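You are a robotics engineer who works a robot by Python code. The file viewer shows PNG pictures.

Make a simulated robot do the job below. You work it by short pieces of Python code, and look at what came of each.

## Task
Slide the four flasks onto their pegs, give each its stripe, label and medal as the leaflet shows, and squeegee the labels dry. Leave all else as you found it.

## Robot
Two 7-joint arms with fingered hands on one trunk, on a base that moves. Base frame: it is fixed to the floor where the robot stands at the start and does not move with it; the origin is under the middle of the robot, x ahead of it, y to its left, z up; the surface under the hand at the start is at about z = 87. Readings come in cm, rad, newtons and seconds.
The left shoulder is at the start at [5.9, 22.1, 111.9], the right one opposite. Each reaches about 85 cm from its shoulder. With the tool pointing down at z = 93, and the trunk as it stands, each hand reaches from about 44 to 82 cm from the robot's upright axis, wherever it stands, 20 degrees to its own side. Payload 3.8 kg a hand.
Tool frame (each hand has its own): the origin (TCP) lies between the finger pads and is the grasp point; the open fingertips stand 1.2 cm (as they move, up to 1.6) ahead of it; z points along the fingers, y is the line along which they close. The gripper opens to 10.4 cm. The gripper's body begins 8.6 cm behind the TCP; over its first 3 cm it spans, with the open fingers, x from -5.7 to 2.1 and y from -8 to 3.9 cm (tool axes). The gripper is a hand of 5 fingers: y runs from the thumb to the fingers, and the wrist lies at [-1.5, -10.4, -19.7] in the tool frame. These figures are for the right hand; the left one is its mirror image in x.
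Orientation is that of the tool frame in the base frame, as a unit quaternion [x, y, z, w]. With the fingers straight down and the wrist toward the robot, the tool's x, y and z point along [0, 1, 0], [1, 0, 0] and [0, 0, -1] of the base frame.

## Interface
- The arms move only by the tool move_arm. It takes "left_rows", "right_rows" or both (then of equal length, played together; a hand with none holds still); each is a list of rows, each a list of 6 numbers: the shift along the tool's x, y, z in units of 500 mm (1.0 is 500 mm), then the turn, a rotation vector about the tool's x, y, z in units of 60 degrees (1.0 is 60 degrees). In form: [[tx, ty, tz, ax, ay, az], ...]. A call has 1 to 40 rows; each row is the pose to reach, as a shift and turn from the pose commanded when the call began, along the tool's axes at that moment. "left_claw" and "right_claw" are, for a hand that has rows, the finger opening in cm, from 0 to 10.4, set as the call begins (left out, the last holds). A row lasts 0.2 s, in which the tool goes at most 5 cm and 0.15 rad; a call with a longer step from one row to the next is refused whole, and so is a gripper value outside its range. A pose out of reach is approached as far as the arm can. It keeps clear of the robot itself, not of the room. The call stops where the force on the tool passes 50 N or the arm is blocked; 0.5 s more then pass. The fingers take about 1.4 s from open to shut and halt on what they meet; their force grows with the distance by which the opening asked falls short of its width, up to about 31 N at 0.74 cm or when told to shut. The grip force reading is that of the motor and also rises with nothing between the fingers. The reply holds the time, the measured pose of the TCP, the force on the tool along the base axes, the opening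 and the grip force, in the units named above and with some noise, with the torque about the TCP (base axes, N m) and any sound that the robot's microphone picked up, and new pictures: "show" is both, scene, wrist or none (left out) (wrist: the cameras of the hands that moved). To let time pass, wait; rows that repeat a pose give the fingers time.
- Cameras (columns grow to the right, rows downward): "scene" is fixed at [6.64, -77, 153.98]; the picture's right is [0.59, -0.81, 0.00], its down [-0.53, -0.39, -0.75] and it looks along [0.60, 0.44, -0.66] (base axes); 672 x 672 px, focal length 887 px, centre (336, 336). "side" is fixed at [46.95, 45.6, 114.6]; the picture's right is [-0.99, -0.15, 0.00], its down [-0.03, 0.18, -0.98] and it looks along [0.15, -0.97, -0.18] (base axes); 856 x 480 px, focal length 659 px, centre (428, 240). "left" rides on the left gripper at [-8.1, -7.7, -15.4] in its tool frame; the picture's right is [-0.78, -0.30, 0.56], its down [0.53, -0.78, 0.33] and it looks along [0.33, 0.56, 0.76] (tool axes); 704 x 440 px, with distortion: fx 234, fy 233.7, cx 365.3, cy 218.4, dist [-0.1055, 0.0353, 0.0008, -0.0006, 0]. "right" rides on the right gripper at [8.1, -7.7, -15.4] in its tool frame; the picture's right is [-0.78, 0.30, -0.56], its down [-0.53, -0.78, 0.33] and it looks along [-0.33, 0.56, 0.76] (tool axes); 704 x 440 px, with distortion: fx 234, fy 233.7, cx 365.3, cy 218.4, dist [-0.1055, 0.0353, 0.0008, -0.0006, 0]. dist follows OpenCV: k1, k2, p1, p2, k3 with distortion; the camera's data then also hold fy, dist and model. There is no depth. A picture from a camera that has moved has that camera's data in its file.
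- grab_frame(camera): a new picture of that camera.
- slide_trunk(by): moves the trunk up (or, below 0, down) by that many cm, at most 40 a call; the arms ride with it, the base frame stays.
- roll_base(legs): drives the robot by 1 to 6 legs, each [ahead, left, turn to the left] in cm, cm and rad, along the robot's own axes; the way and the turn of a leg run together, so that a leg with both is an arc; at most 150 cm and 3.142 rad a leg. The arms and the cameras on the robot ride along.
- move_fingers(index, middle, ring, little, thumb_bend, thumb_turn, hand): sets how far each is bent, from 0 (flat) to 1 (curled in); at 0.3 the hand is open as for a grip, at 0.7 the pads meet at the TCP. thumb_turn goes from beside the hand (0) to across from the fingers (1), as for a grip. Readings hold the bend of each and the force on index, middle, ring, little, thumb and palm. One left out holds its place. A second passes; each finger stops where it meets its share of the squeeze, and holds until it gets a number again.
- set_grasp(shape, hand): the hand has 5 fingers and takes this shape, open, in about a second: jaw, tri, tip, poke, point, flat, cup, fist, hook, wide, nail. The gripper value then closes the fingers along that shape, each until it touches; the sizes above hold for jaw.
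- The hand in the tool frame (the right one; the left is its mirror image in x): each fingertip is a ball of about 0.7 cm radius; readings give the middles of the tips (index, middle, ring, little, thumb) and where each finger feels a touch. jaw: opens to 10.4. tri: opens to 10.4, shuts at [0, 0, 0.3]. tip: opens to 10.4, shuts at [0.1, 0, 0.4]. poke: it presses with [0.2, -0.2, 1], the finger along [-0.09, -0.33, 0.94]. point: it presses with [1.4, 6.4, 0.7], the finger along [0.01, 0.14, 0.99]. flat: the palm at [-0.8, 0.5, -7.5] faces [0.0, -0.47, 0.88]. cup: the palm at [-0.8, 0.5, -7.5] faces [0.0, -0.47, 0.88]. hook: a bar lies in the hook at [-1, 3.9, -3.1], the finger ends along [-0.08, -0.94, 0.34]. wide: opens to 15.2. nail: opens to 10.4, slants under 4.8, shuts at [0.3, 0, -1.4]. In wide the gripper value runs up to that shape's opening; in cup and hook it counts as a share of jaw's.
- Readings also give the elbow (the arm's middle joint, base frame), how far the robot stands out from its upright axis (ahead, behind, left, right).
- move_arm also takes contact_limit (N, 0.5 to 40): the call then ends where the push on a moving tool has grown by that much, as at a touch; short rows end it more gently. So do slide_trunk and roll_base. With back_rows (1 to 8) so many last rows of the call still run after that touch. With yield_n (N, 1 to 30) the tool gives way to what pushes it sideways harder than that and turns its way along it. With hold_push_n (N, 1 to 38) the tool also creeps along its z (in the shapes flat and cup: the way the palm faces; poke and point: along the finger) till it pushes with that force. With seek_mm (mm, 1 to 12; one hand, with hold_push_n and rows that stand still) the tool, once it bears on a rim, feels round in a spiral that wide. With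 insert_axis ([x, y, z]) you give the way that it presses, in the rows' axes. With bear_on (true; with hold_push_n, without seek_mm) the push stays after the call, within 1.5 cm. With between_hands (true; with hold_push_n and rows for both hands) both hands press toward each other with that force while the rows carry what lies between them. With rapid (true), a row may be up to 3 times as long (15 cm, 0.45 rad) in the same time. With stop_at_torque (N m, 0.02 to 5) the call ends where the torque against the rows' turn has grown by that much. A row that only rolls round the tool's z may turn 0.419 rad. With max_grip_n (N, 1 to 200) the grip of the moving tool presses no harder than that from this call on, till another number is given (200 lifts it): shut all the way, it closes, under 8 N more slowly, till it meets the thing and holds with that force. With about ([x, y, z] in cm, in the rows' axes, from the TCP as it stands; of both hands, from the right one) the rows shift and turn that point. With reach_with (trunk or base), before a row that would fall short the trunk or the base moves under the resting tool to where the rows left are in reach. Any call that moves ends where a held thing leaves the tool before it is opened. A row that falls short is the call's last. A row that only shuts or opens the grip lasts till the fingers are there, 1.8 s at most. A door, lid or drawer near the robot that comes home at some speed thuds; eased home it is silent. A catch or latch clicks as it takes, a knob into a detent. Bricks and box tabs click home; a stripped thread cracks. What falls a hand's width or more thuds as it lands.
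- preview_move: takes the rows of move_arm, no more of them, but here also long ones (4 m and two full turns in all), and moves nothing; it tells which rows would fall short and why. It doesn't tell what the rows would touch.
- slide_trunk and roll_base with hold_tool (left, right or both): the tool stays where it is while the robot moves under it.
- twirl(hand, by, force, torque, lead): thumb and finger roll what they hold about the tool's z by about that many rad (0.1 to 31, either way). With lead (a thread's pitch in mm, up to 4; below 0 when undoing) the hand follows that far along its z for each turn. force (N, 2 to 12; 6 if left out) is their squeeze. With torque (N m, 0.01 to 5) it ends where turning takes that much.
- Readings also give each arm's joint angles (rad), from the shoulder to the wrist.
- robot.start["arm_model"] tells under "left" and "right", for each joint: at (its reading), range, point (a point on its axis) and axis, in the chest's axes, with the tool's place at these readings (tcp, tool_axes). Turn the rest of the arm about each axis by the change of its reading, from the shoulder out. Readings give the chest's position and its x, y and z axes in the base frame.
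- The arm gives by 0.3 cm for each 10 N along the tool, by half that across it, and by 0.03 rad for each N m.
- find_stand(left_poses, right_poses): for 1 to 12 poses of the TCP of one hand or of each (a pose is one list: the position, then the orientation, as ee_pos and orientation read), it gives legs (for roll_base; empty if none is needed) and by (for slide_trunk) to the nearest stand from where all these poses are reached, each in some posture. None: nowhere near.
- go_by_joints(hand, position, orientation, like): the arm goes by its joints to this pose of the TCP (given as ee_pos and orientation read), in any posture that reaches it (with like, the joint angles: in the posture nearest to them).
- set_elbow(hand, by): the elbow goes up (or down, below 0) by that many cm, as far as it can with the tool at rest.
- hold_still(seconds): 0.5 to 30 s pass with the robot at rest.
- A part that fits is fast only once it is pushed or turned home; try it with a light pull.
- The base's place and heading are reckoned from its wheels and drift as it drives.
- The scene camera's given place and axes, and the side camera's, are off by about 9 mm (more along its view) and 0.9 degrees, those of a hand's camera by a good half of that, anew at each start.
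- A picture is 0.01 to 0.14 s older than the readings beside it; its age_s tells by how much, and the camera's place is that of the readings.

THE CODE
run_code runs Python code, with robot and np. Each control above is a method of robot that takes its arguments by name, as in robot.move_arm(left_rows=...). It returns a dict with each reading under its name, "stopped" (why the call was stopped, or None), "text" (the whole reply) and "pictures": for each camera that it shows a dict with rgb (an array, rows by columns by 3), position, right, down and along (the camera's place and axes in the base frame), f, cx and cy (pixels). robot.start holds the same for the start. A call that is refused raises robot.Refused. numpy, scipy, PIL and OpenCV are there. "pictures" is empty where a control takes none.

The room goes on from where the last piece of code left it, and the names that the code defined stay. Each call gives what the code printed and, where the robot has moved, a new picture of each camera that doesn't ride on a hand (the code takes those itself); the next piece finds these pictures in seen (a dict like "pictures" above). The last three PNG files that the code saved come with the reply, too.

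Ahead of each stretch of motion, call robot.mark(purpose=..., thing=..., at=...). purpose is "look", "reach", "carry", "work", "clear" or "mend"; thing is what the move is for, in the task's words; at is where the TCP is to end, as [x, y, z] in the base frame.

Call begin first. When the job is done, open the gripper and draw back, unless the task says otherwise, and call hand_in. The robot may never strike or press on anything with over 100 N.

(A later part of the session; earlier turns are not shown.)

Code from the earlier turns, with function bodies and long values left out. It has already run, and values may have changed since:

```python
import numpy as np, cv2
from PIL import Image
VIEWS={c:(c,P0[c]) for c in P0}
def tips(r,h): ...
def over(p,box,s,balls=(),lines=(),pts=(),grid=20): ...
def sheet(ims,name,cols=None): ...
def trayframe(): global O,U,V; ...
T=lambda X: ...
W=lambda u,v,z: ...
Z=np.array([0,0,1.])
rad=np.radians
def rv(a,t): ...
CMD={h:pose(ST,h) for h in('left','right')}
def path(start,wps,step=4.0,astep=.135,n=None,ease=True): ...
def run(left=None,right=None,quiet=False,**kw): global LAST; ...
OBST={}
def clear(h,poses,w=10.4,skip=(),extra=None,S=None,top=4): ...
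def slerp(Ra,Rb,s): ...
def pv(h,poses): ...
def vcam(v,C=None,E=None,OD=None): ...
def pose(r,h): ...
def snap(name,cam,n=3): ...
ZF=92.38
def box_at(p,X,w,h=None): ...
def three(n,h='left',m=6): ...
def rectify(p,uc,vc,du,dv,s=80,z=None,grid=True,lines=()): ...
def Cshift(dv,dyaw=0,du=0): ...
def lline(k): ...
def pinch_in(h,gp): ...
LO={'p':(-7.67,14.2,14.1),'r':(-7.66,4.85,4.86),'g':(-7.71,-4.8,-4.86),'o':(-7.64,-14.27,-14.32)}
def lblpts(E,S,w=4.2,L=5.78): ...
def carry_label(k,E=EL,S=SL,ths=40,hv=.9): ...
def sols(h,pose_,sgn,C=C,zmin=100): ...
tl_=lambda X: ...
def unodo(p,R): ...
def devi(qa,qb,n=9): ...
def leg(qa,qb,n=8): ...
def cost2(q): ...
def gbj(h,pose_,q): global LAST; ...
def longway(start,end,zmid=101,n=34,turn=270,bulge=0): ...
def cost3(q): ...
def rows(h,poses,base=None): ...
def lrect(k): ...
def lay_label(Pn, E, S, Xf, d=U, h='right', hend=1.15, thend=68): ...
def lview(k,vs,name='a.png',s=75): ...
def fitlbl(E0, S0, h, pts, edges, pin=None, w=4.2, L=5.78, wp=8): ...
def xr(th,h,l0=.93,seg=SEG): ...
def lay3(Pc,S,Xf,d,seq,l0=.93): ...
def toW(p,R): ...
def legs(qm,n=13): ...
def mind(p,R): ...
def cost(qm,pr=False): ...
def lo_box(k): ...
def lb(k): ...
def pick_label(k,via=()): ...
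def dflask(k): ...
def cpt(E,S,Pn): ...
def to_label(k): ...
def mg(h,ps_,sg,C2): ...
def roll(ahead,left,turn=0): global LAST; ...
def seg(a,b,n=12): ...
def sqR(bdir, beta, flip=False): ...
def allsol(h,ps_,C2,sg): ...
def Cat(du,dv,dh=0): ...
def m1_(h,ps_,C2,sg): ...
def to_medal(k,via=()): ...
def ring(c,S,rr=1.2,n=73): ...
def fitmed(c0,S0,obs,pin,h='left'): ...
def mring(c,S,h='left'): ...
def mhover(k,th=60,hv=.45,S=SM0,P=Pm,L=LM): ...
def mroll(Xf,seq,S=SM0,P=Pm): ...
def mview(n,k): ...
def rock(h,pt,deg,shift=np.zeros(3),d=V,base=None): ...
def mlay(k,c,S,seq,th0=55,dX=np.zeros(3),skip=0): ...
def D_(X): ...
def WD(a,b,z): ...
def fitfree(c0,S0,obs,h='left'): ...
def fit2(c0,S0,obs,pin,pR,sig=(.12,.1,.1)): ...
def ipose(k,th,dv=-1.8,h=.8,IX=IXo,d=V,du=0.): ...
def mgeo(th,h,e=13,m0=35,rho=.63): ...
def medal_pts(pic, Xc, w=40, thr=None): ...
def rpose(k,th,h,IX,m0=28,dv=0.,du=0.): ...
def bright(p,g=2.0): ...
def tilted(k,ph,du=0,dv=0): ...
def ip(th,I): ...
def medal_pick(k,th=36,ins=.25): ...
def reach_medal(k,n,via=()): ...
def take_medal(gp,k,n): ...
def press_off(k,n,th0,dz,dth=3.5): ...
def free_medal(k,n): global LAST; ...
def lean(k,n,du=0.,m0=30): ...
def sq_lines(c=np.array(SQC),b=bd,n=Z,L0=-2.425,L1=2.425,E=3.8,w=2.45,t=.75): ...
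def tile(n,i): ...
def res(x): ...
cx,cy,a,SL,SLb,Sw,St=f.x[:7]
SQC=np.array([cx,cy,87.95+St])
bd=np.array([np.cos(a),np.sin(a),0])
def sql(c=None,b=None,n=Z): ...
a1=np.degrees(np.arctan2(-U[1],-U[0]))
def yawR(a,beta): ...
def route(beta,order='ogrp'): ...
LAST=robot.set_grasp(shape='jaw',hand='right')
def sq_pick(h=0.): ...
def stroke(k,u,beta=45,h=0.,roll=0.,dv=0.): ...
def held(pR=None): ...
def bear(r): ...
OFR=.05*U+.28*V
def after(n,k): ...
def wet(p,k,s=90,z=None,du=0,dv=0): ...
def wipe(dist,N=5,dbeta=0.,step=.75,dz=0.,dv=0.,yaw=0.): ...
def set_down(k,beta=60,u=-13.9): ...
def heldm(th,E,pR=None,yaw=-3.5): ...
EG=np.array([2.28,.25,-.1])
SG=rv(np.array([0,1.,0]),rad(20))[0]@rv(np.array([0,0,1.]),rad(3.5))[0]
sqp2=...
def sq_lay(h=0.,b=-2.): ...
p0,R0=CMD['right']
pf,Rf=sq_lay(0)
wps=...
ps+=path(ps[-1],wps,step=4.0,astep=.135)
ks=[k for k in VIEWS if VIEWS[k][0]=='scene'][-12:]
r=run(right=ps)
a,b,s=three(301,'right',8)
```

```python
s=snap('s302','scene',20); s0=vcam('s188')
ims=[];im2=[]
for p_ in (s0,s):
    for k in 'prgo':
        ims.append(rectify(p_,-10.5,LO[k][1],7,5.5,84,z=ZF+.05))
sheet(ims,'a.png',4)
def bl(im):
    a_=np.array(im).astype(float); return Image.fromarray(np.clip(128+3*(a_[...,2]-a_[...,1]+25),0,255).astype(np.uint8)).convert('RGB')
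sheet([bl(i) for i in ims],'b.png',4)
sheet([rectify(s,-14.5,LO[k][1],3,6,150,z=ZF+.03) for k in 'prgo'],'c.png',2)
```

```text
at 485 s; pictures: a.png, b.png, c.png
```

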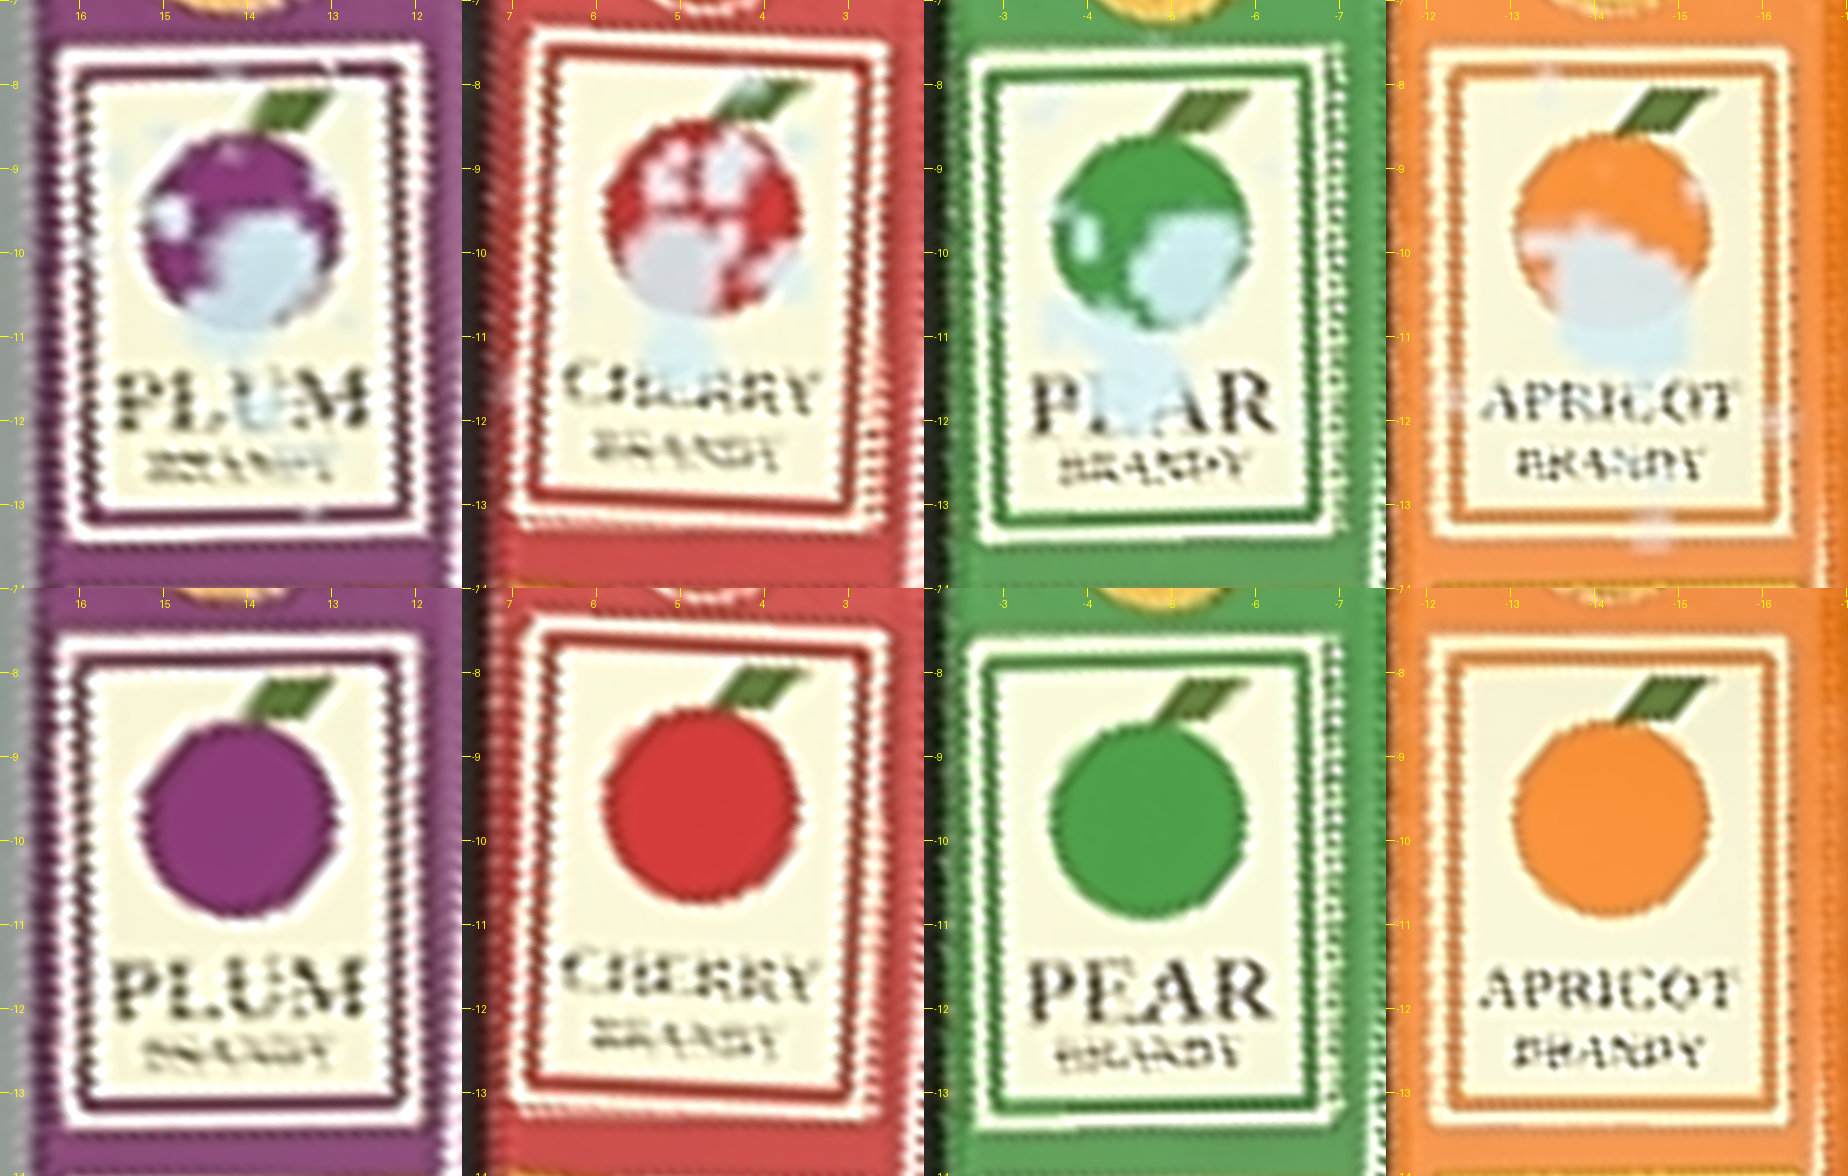

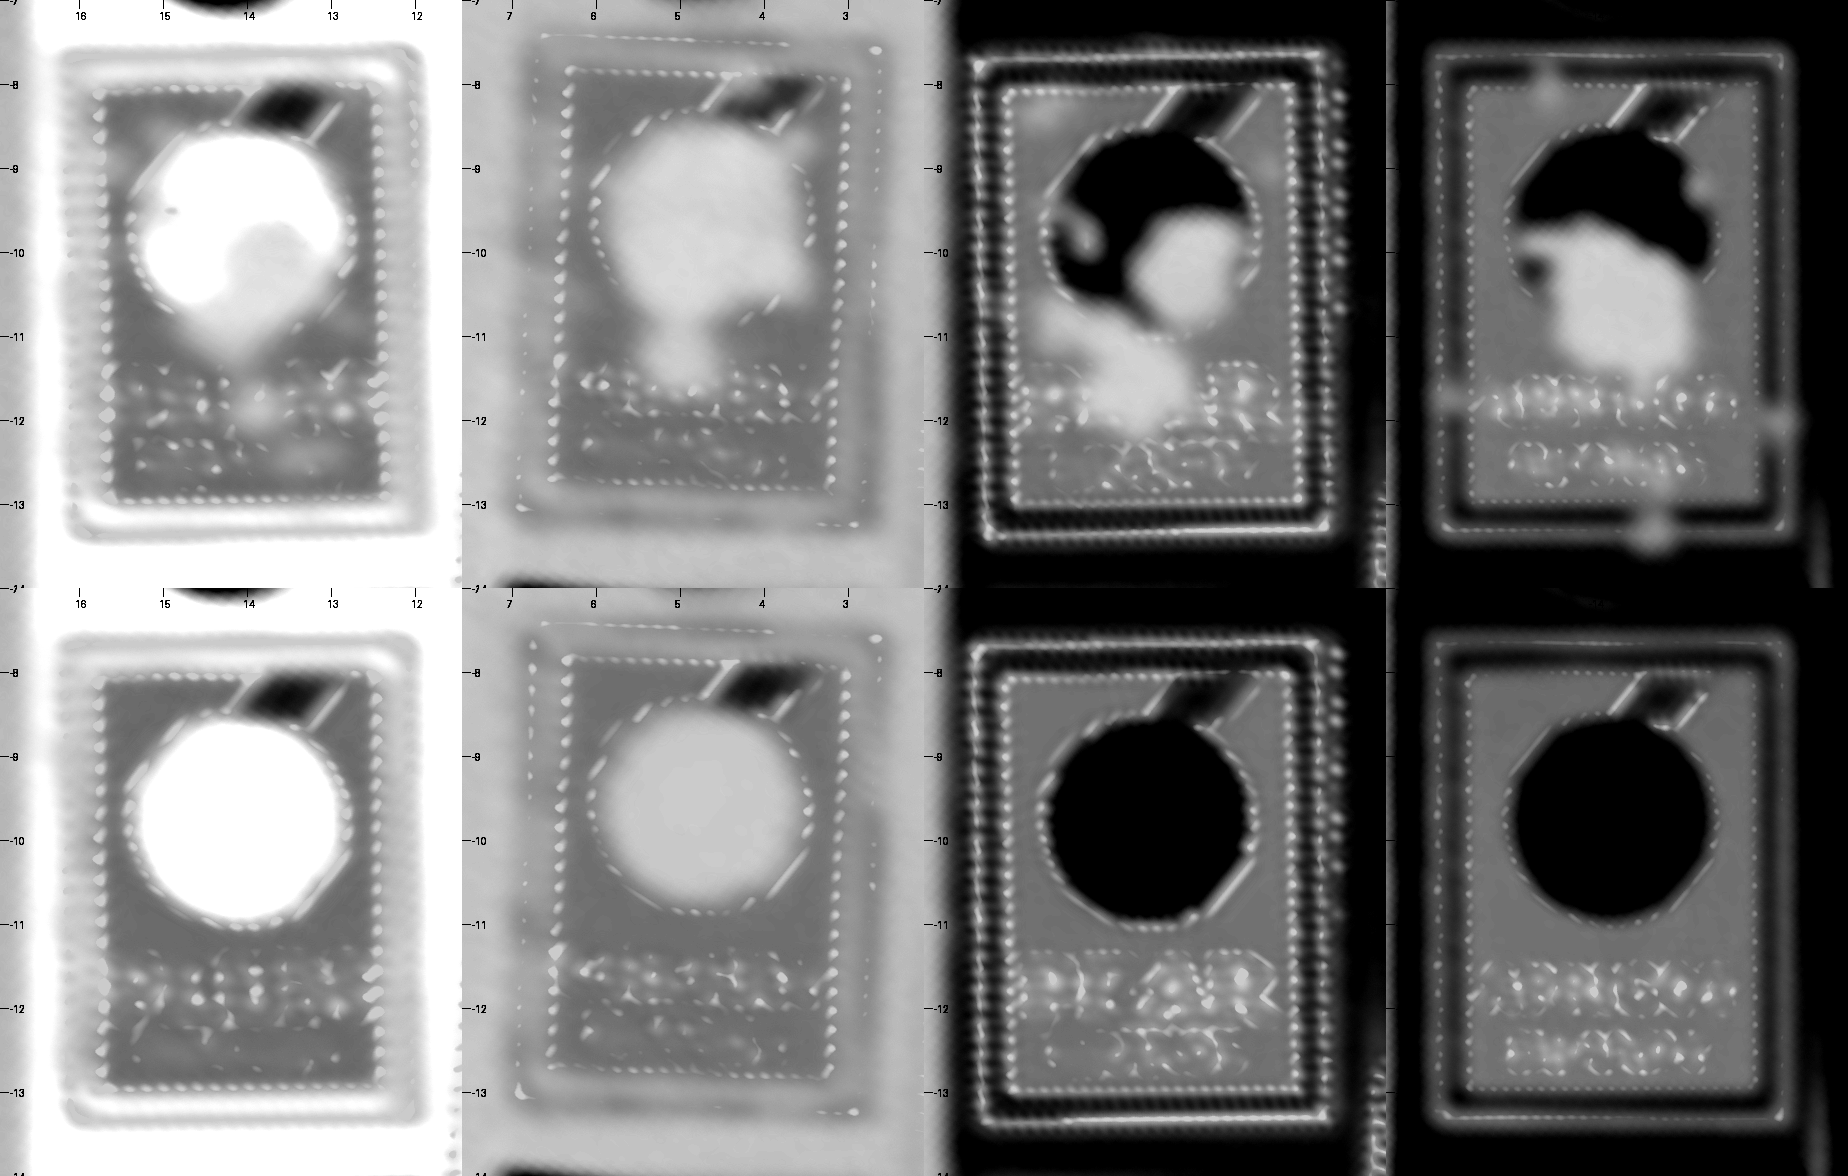

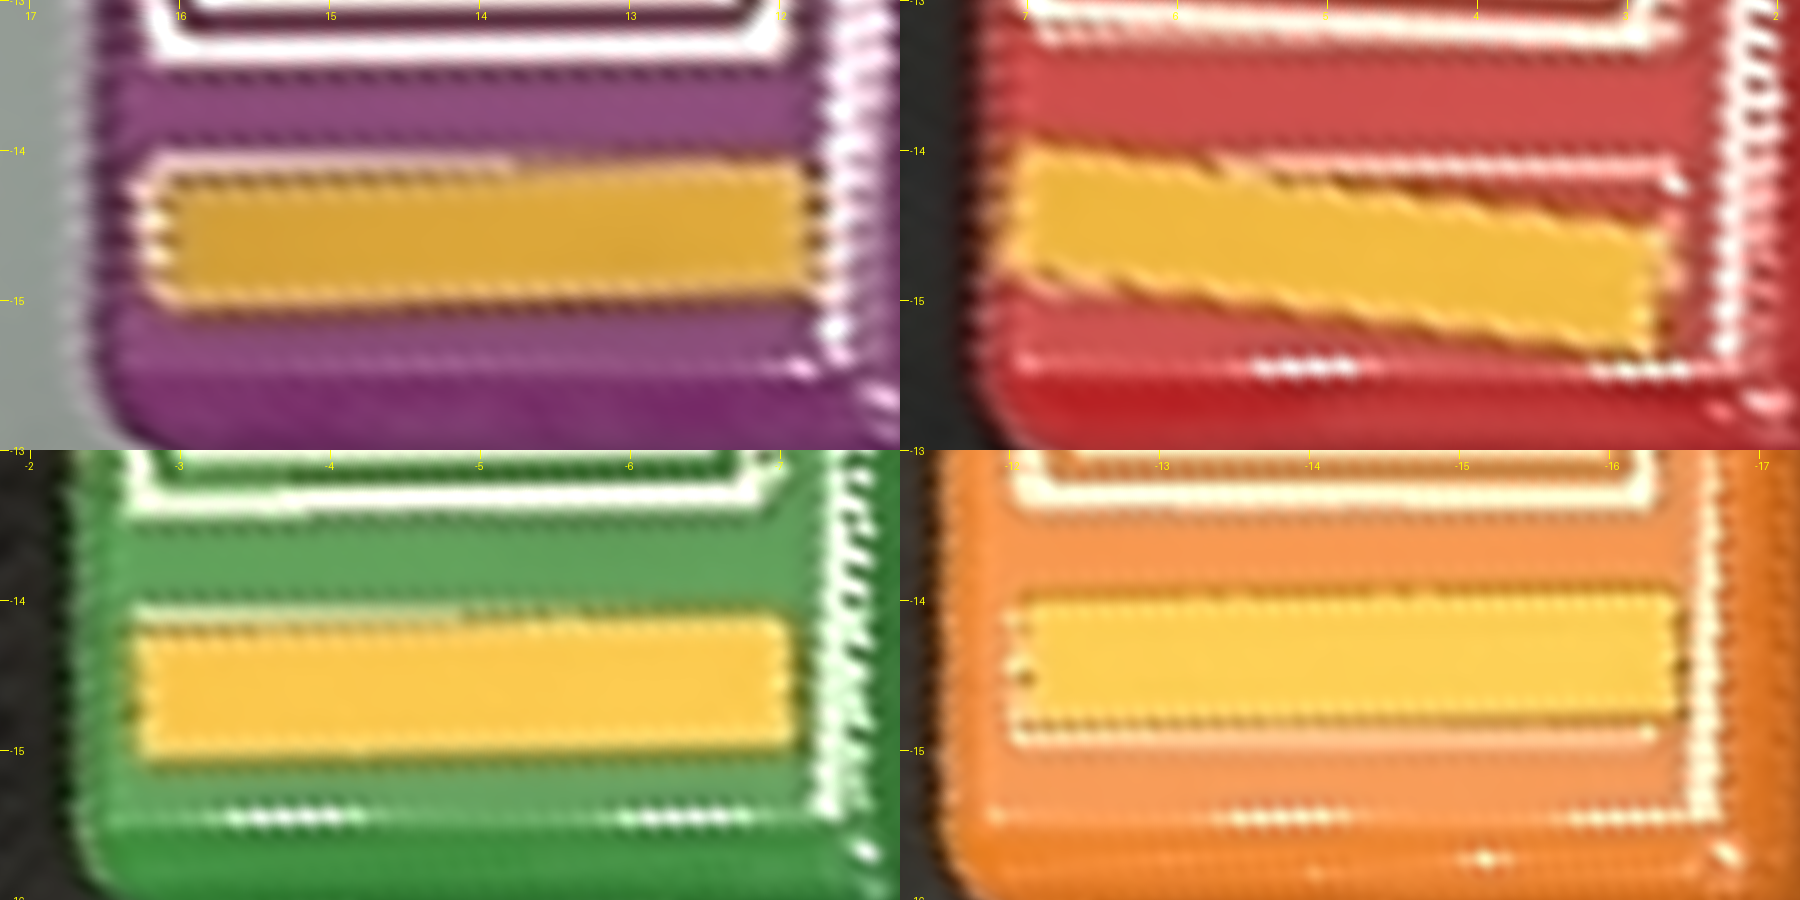

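```python
ps=[sq_lay(h) for h in (2.7,2.2,1.7,1.2,.8,.5,.3,.15,0,-.12,-.24,-.36)]
print(pv('right',ps))
robot.mark(purpose='carry',thing='squeegee',at=list(np.round(sq_lay(0)[0],1)))
r=run(right=ps,contact_limit=2.0); print(r['right_fingertips'],r['right_touch']); print(tips(r,'right')[:,2])
a,b,s=three(303,'right',5)
p,R=pose(LAST,'right')
sheet([over(v,box_at(v,p,w),sc_,lines=heldm(20,EG)) for v,w,sc_ in((a,120,6),(s,144,5))],'a.png')
```

```text
every row is in reach
(resynced right )
right T [  2.02 -28.72  89.36] dcmd [0. 0. 0.] ang 0.0 F [1.0, -0.4, -0.1] Tq [0.0, -0.02, 0.0] w 3.72 g 30.7 ff [18.0, 10.5, 5.4, 0.0, 30.9, 0.0] q [ 1.9   0.45 -2.    1.03 -1.79  1.83 -1.33]
clock 488.3 stopped stopped in row 12 (right hand): the force on the tool changed by as much as was asked; the commanded pose now lies on the row's line, as far along as the tool got []
[[0.75, 2.84, 0.43], [-1.0, 2.9, 0.38], [-2.64, 2.38, 0.12], [-4.23, 2.43, -1.22], [0.12, -2.95, 0.39]] [[0.74, 2.5, 0.42], [-0.98, 2.37, 0.39], [-2.57, 2.27, 0.7], None, [-0.07, -2.48, 0.35]]
[88.76 89.35 90.1  91.86 88.91]
at 488 s; pictures: scene, side, a.png
```

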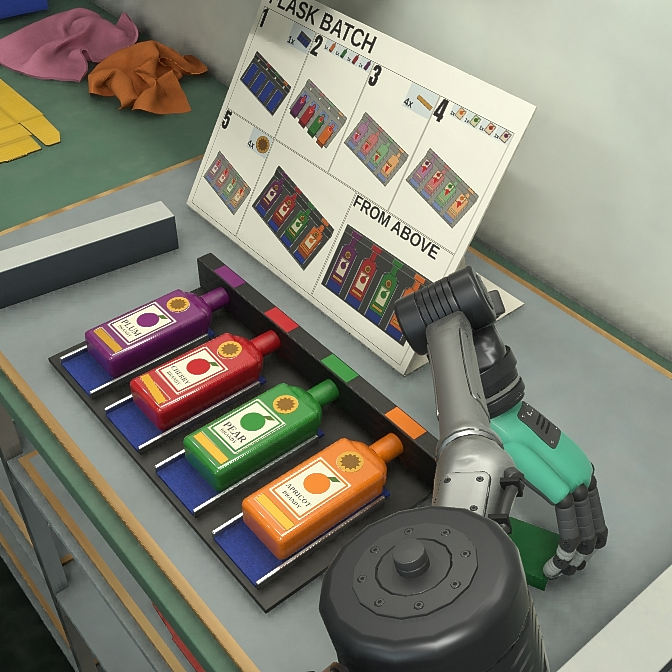

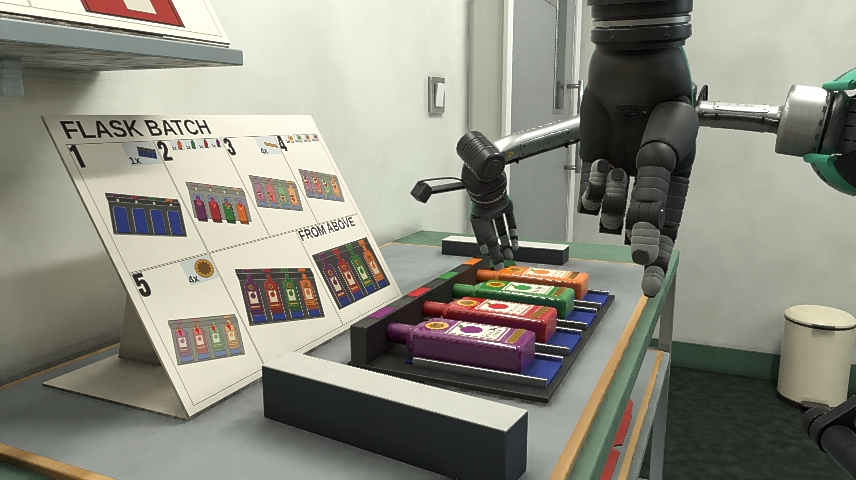

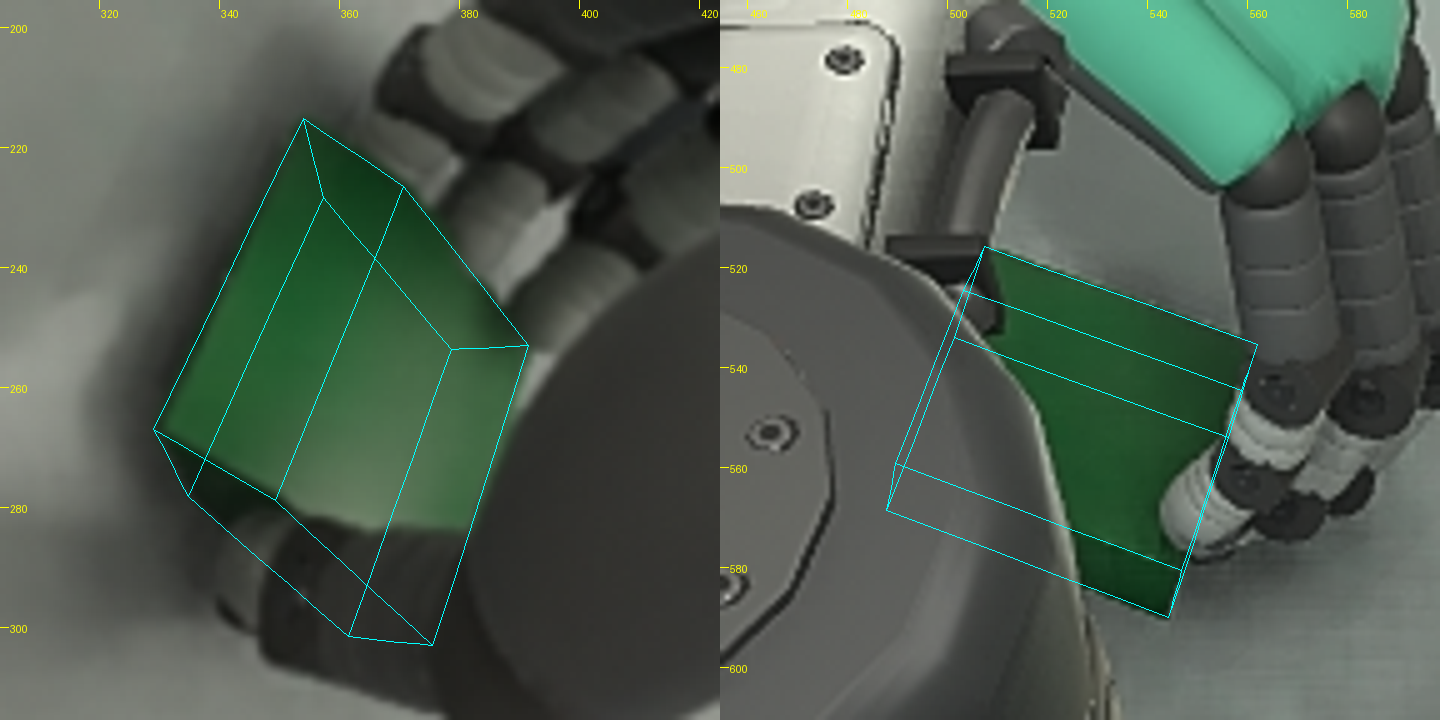

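```python
p0,R0=CMD['right']
Re=yawR(35,4)
ps=[(p0,R0),(p0+.1*Z,R0),(p0+.5*Z,R0),(p0+1.6*Z,R0)]
ps+=path(ps[-1],[(p0+5*Z-.4*U,slerp(R0,Re,.1)),(W(-6,-31,102),slerp(R0,Re,.6)),(W(-15,-33,105),Re)],step=4.0)
t=pv('right',ps); print(len(ps),t); assert 'every row' in t
clear('right',ps,w=7.5,skip=('squeegee',))
robot.mark(purpose='clear',thing='squeegee',at=list(np.round(ps[-1][0],1)))
r=run(right=ps,right_claw=7.5)
a,b,s=three(304,'right',8)
c_=np.array(SQC)
sheet([over(v,box_at(v,c_,w),sc_,lines=sq_lines(c_,bd,Z,-SL,SL-SLb,SL,Sw,St)) for v,w,sc_ in((a,120,6),(s,144,5))],'a.png')
sheet([rectify(s,-8.5,LO[k][1],17,6.5,60,z=ZF+.05) for k in 'prgo'],'b.png')
```

```text
12 every row is in reach
clear right 12 rows [(0.25, 'table', 0, (0.6, 4.4, 0.3)), (3.87, 'lstand', 0, (-4.3, 4.4, -1.9)), (3.95, 'wall', 0, (0.0, -4.0, -5.4)), (4.39, 'tray', 0, (0.0, -4.3, -1.8))]
right T [-15.22 -33.14 104.97] dcmd [-0.25 -0.08 -0.03] ang 0.56 F [-0.8, -0.2, -0.4] Tq [-0.04, -0.02, -0.01] w 7.47 g 0.1 ff [0.1, 0.1, 0.0, 0.0, 0.0, 0.0] q [ 2.5   1.11 -1.98  2.21 -1.71  1.95 -1.21]
clock 492.2 stopped None []
at 492 s; pictures: scene, side, a.png, b.png
```

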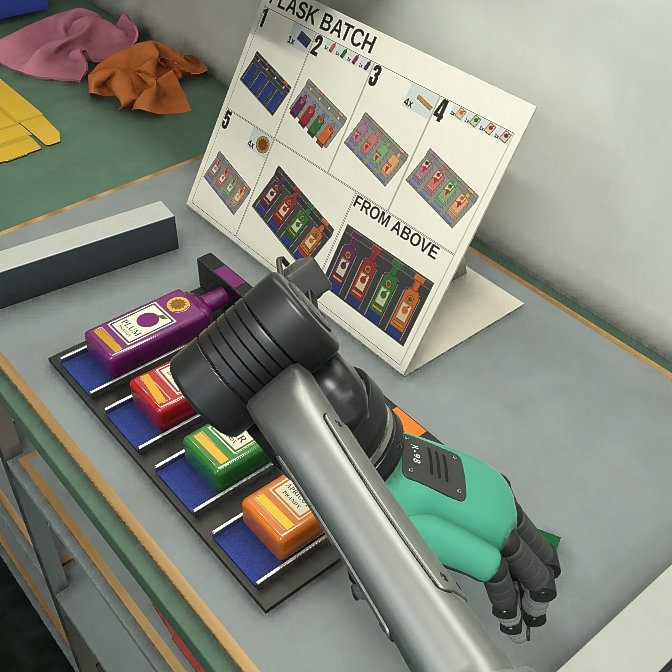

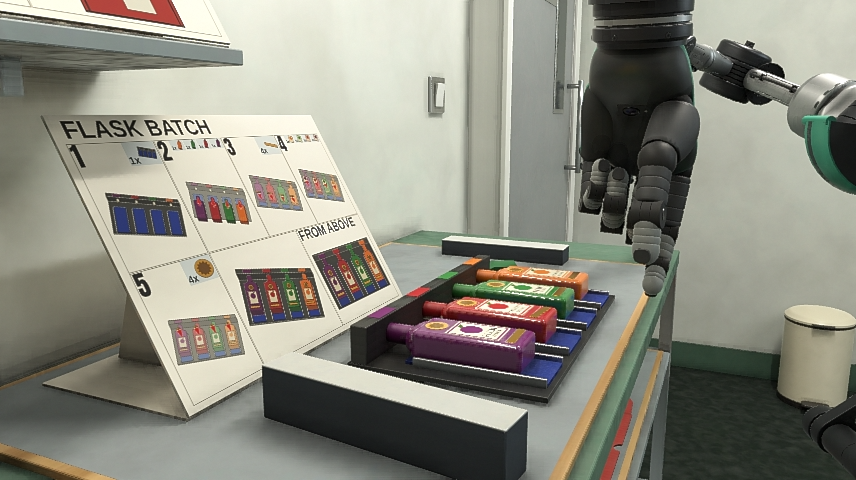

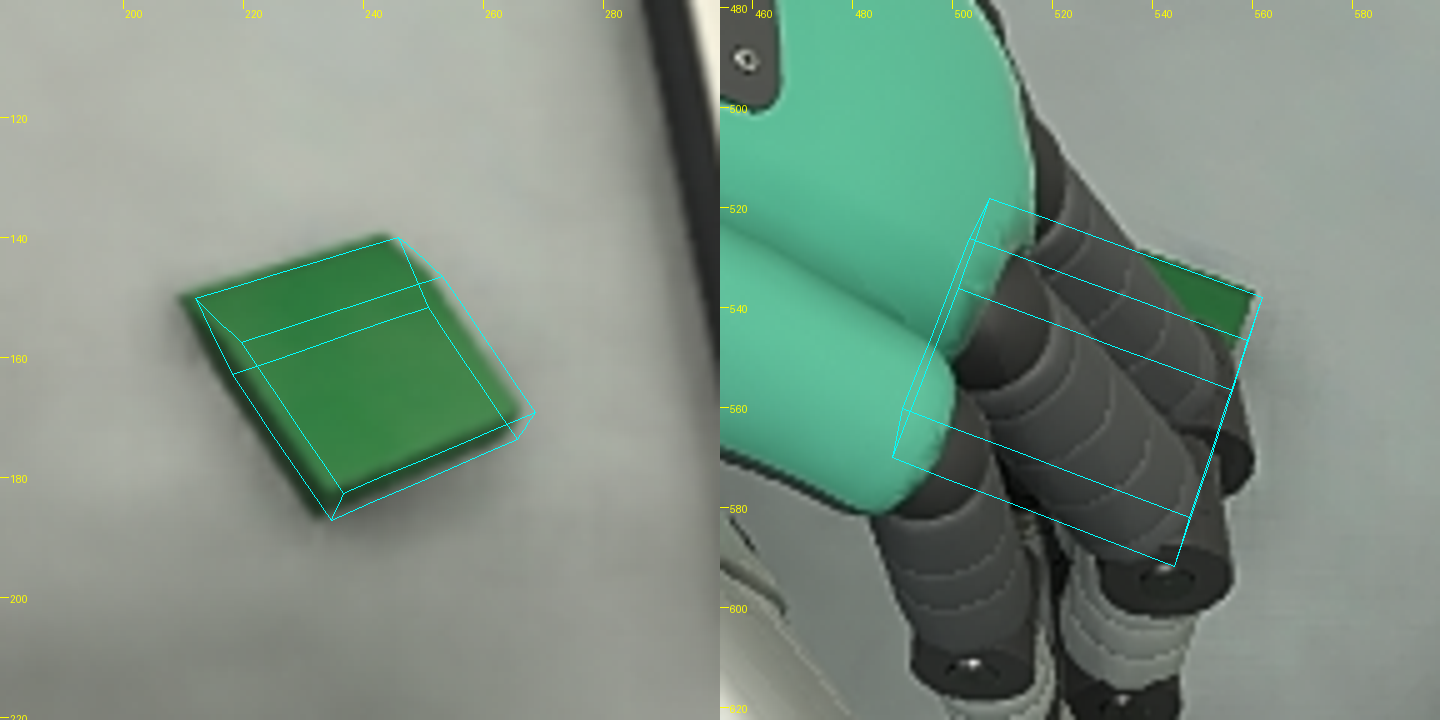

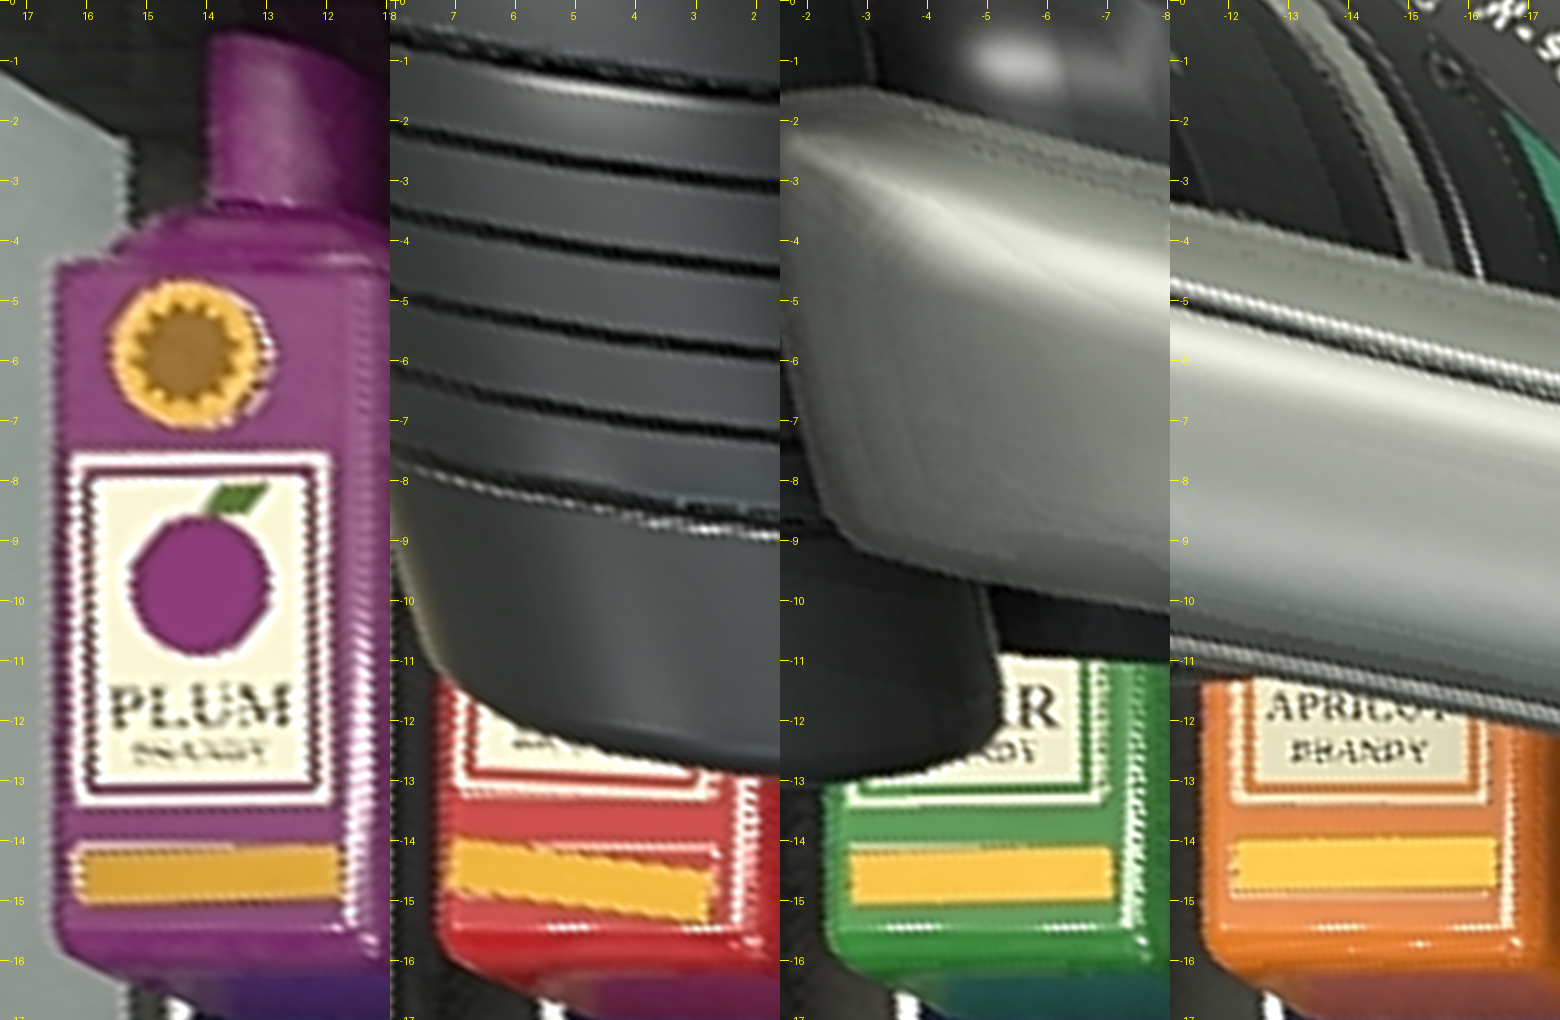

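```python
st=robot.start['pictures']
sheet([Image.fromarray(st['scene']['rgb']),Image.fromarray(VIEWS['s302'][1]['rgb'])],'a.png')
d=snap('d305','side',12)
im=Image.fromarray(d['rgb']).crop((340,240,630,410)).resize((1740,1020),Image.LANCZOS); im.save('b.png')
l=snap('l305','left',6); rr=snap('r305','right',6)
sheet([Image.fromarray(st['side']['rgb']),Image.fromarray(d['rgb']),Image.fromarray(l['rgb']),Image.fromarray(rr['rgb'])],'c.png',2)
```

```text
at 492 s; pictures: a.png, b.png, c.png
```

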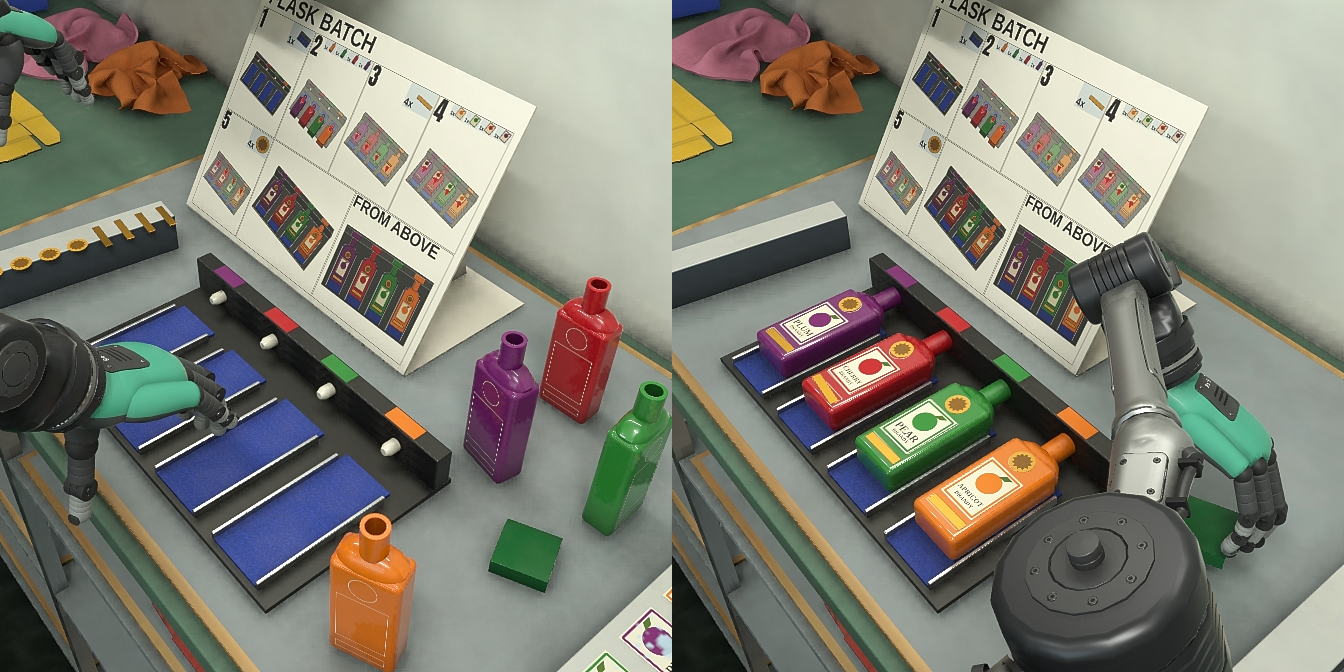

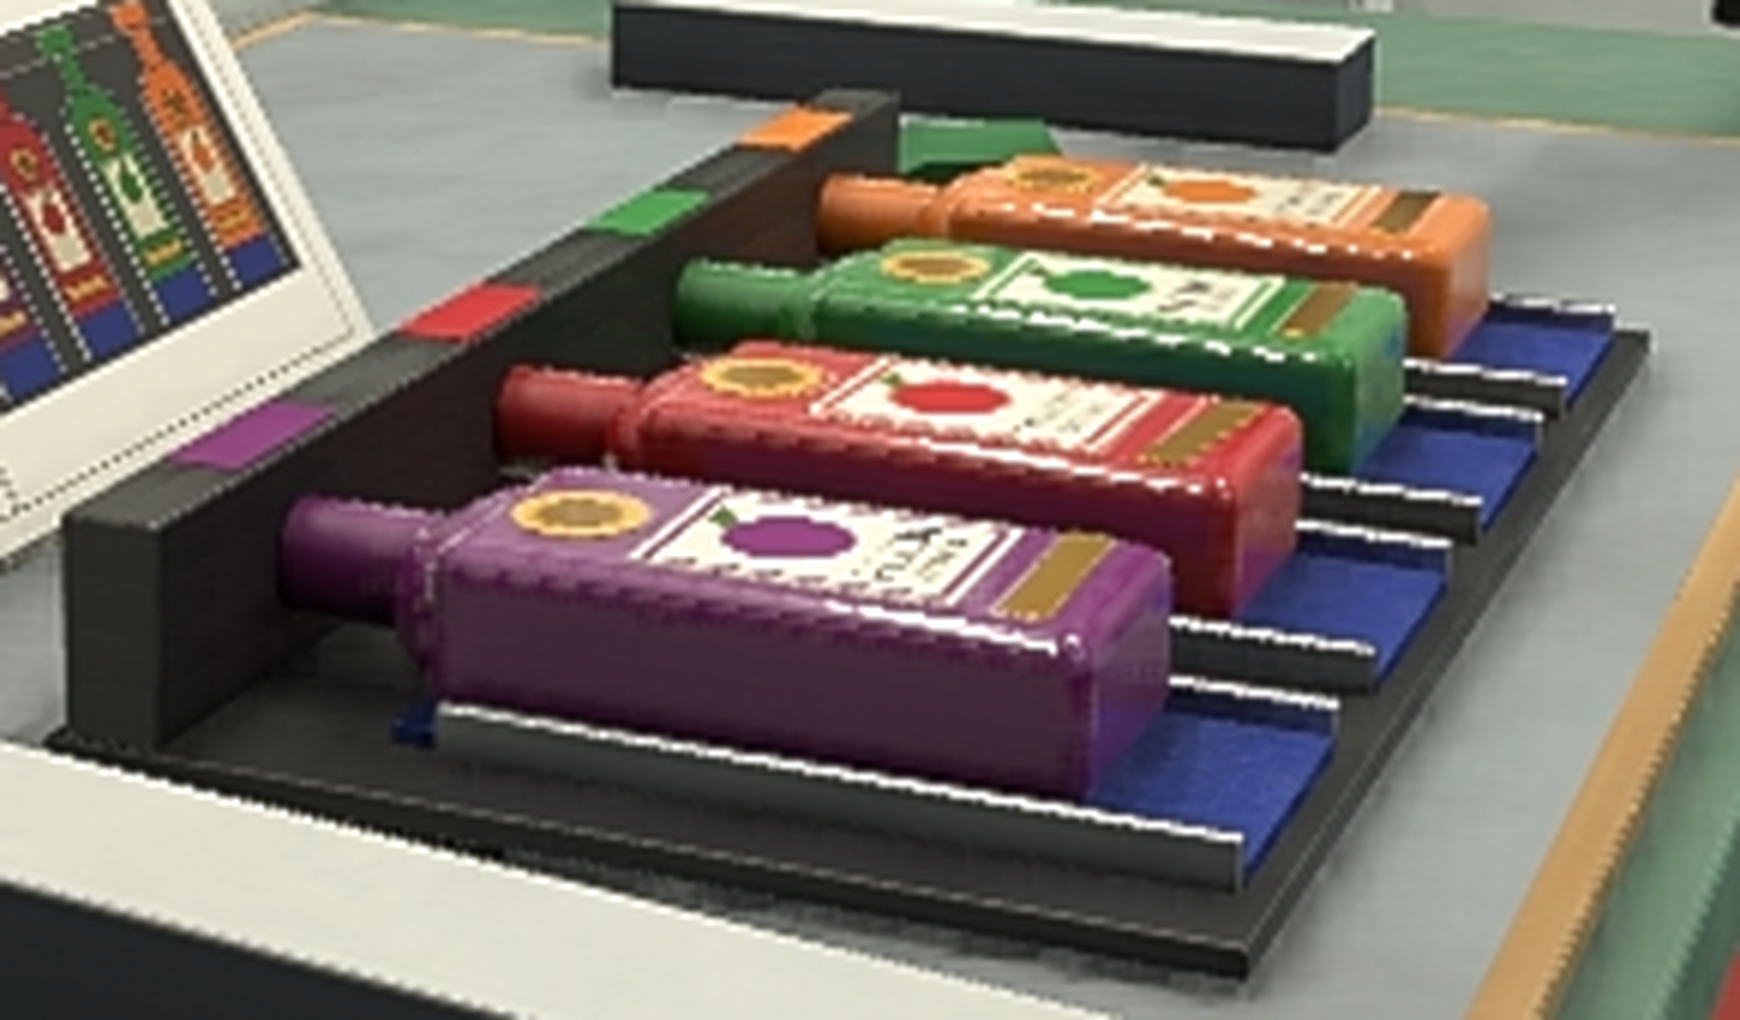

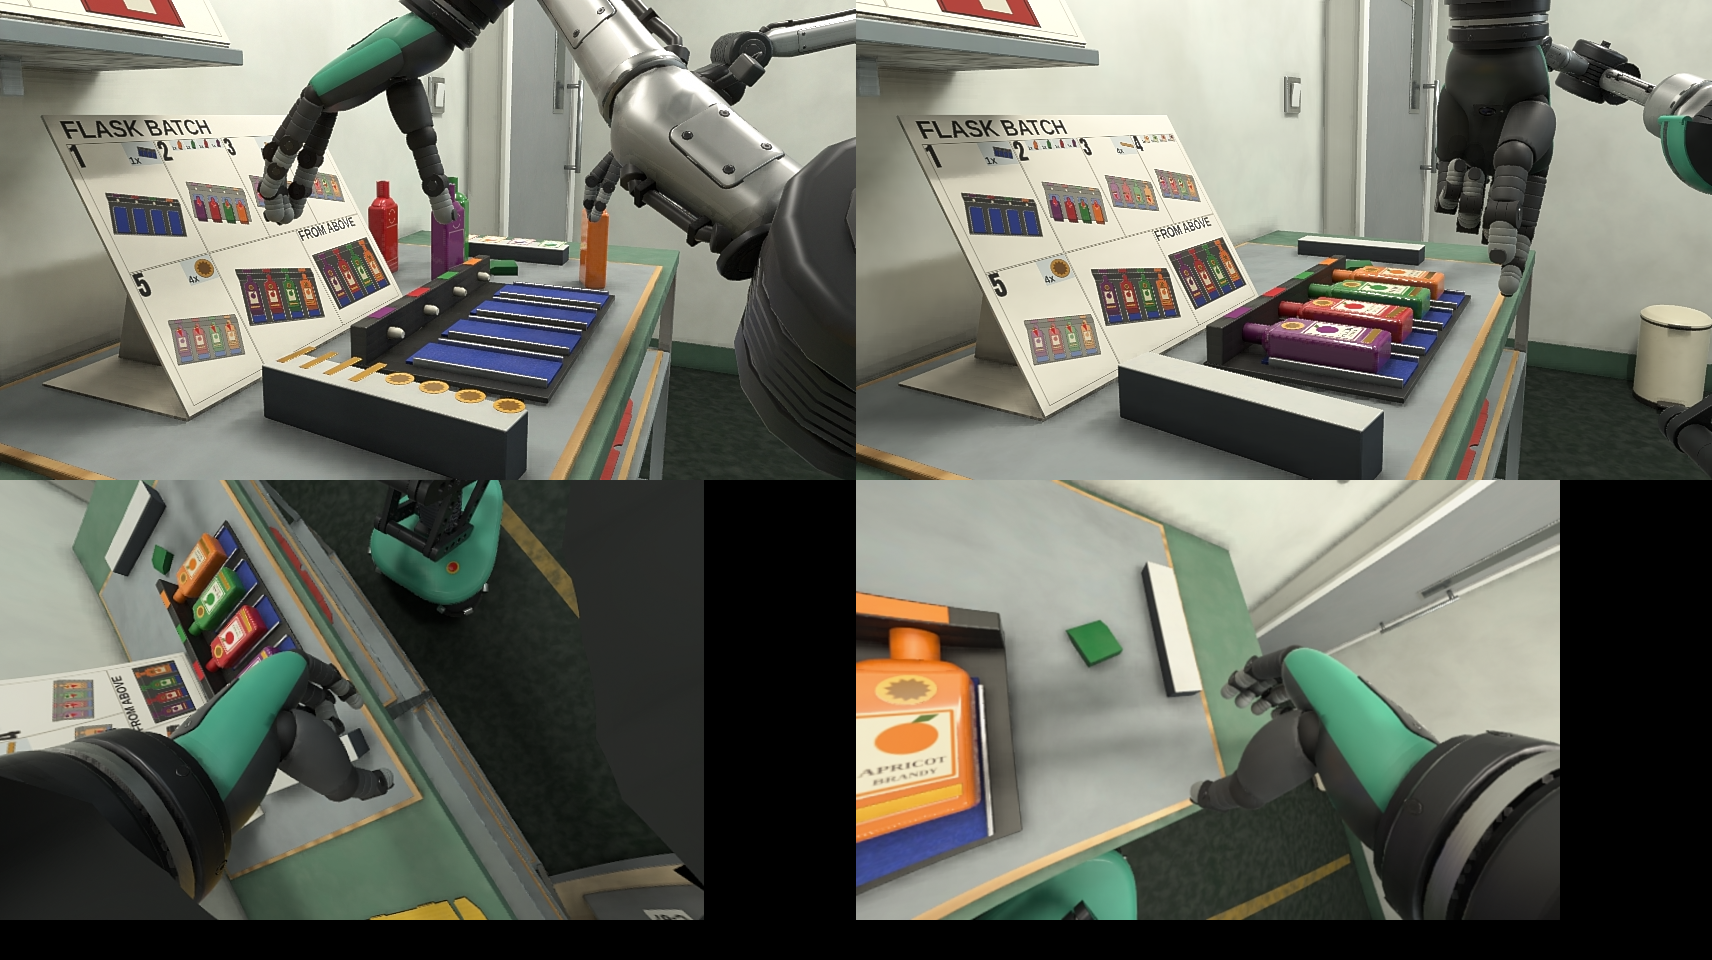

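Request:
hand_in()

```text
Handed in.
```

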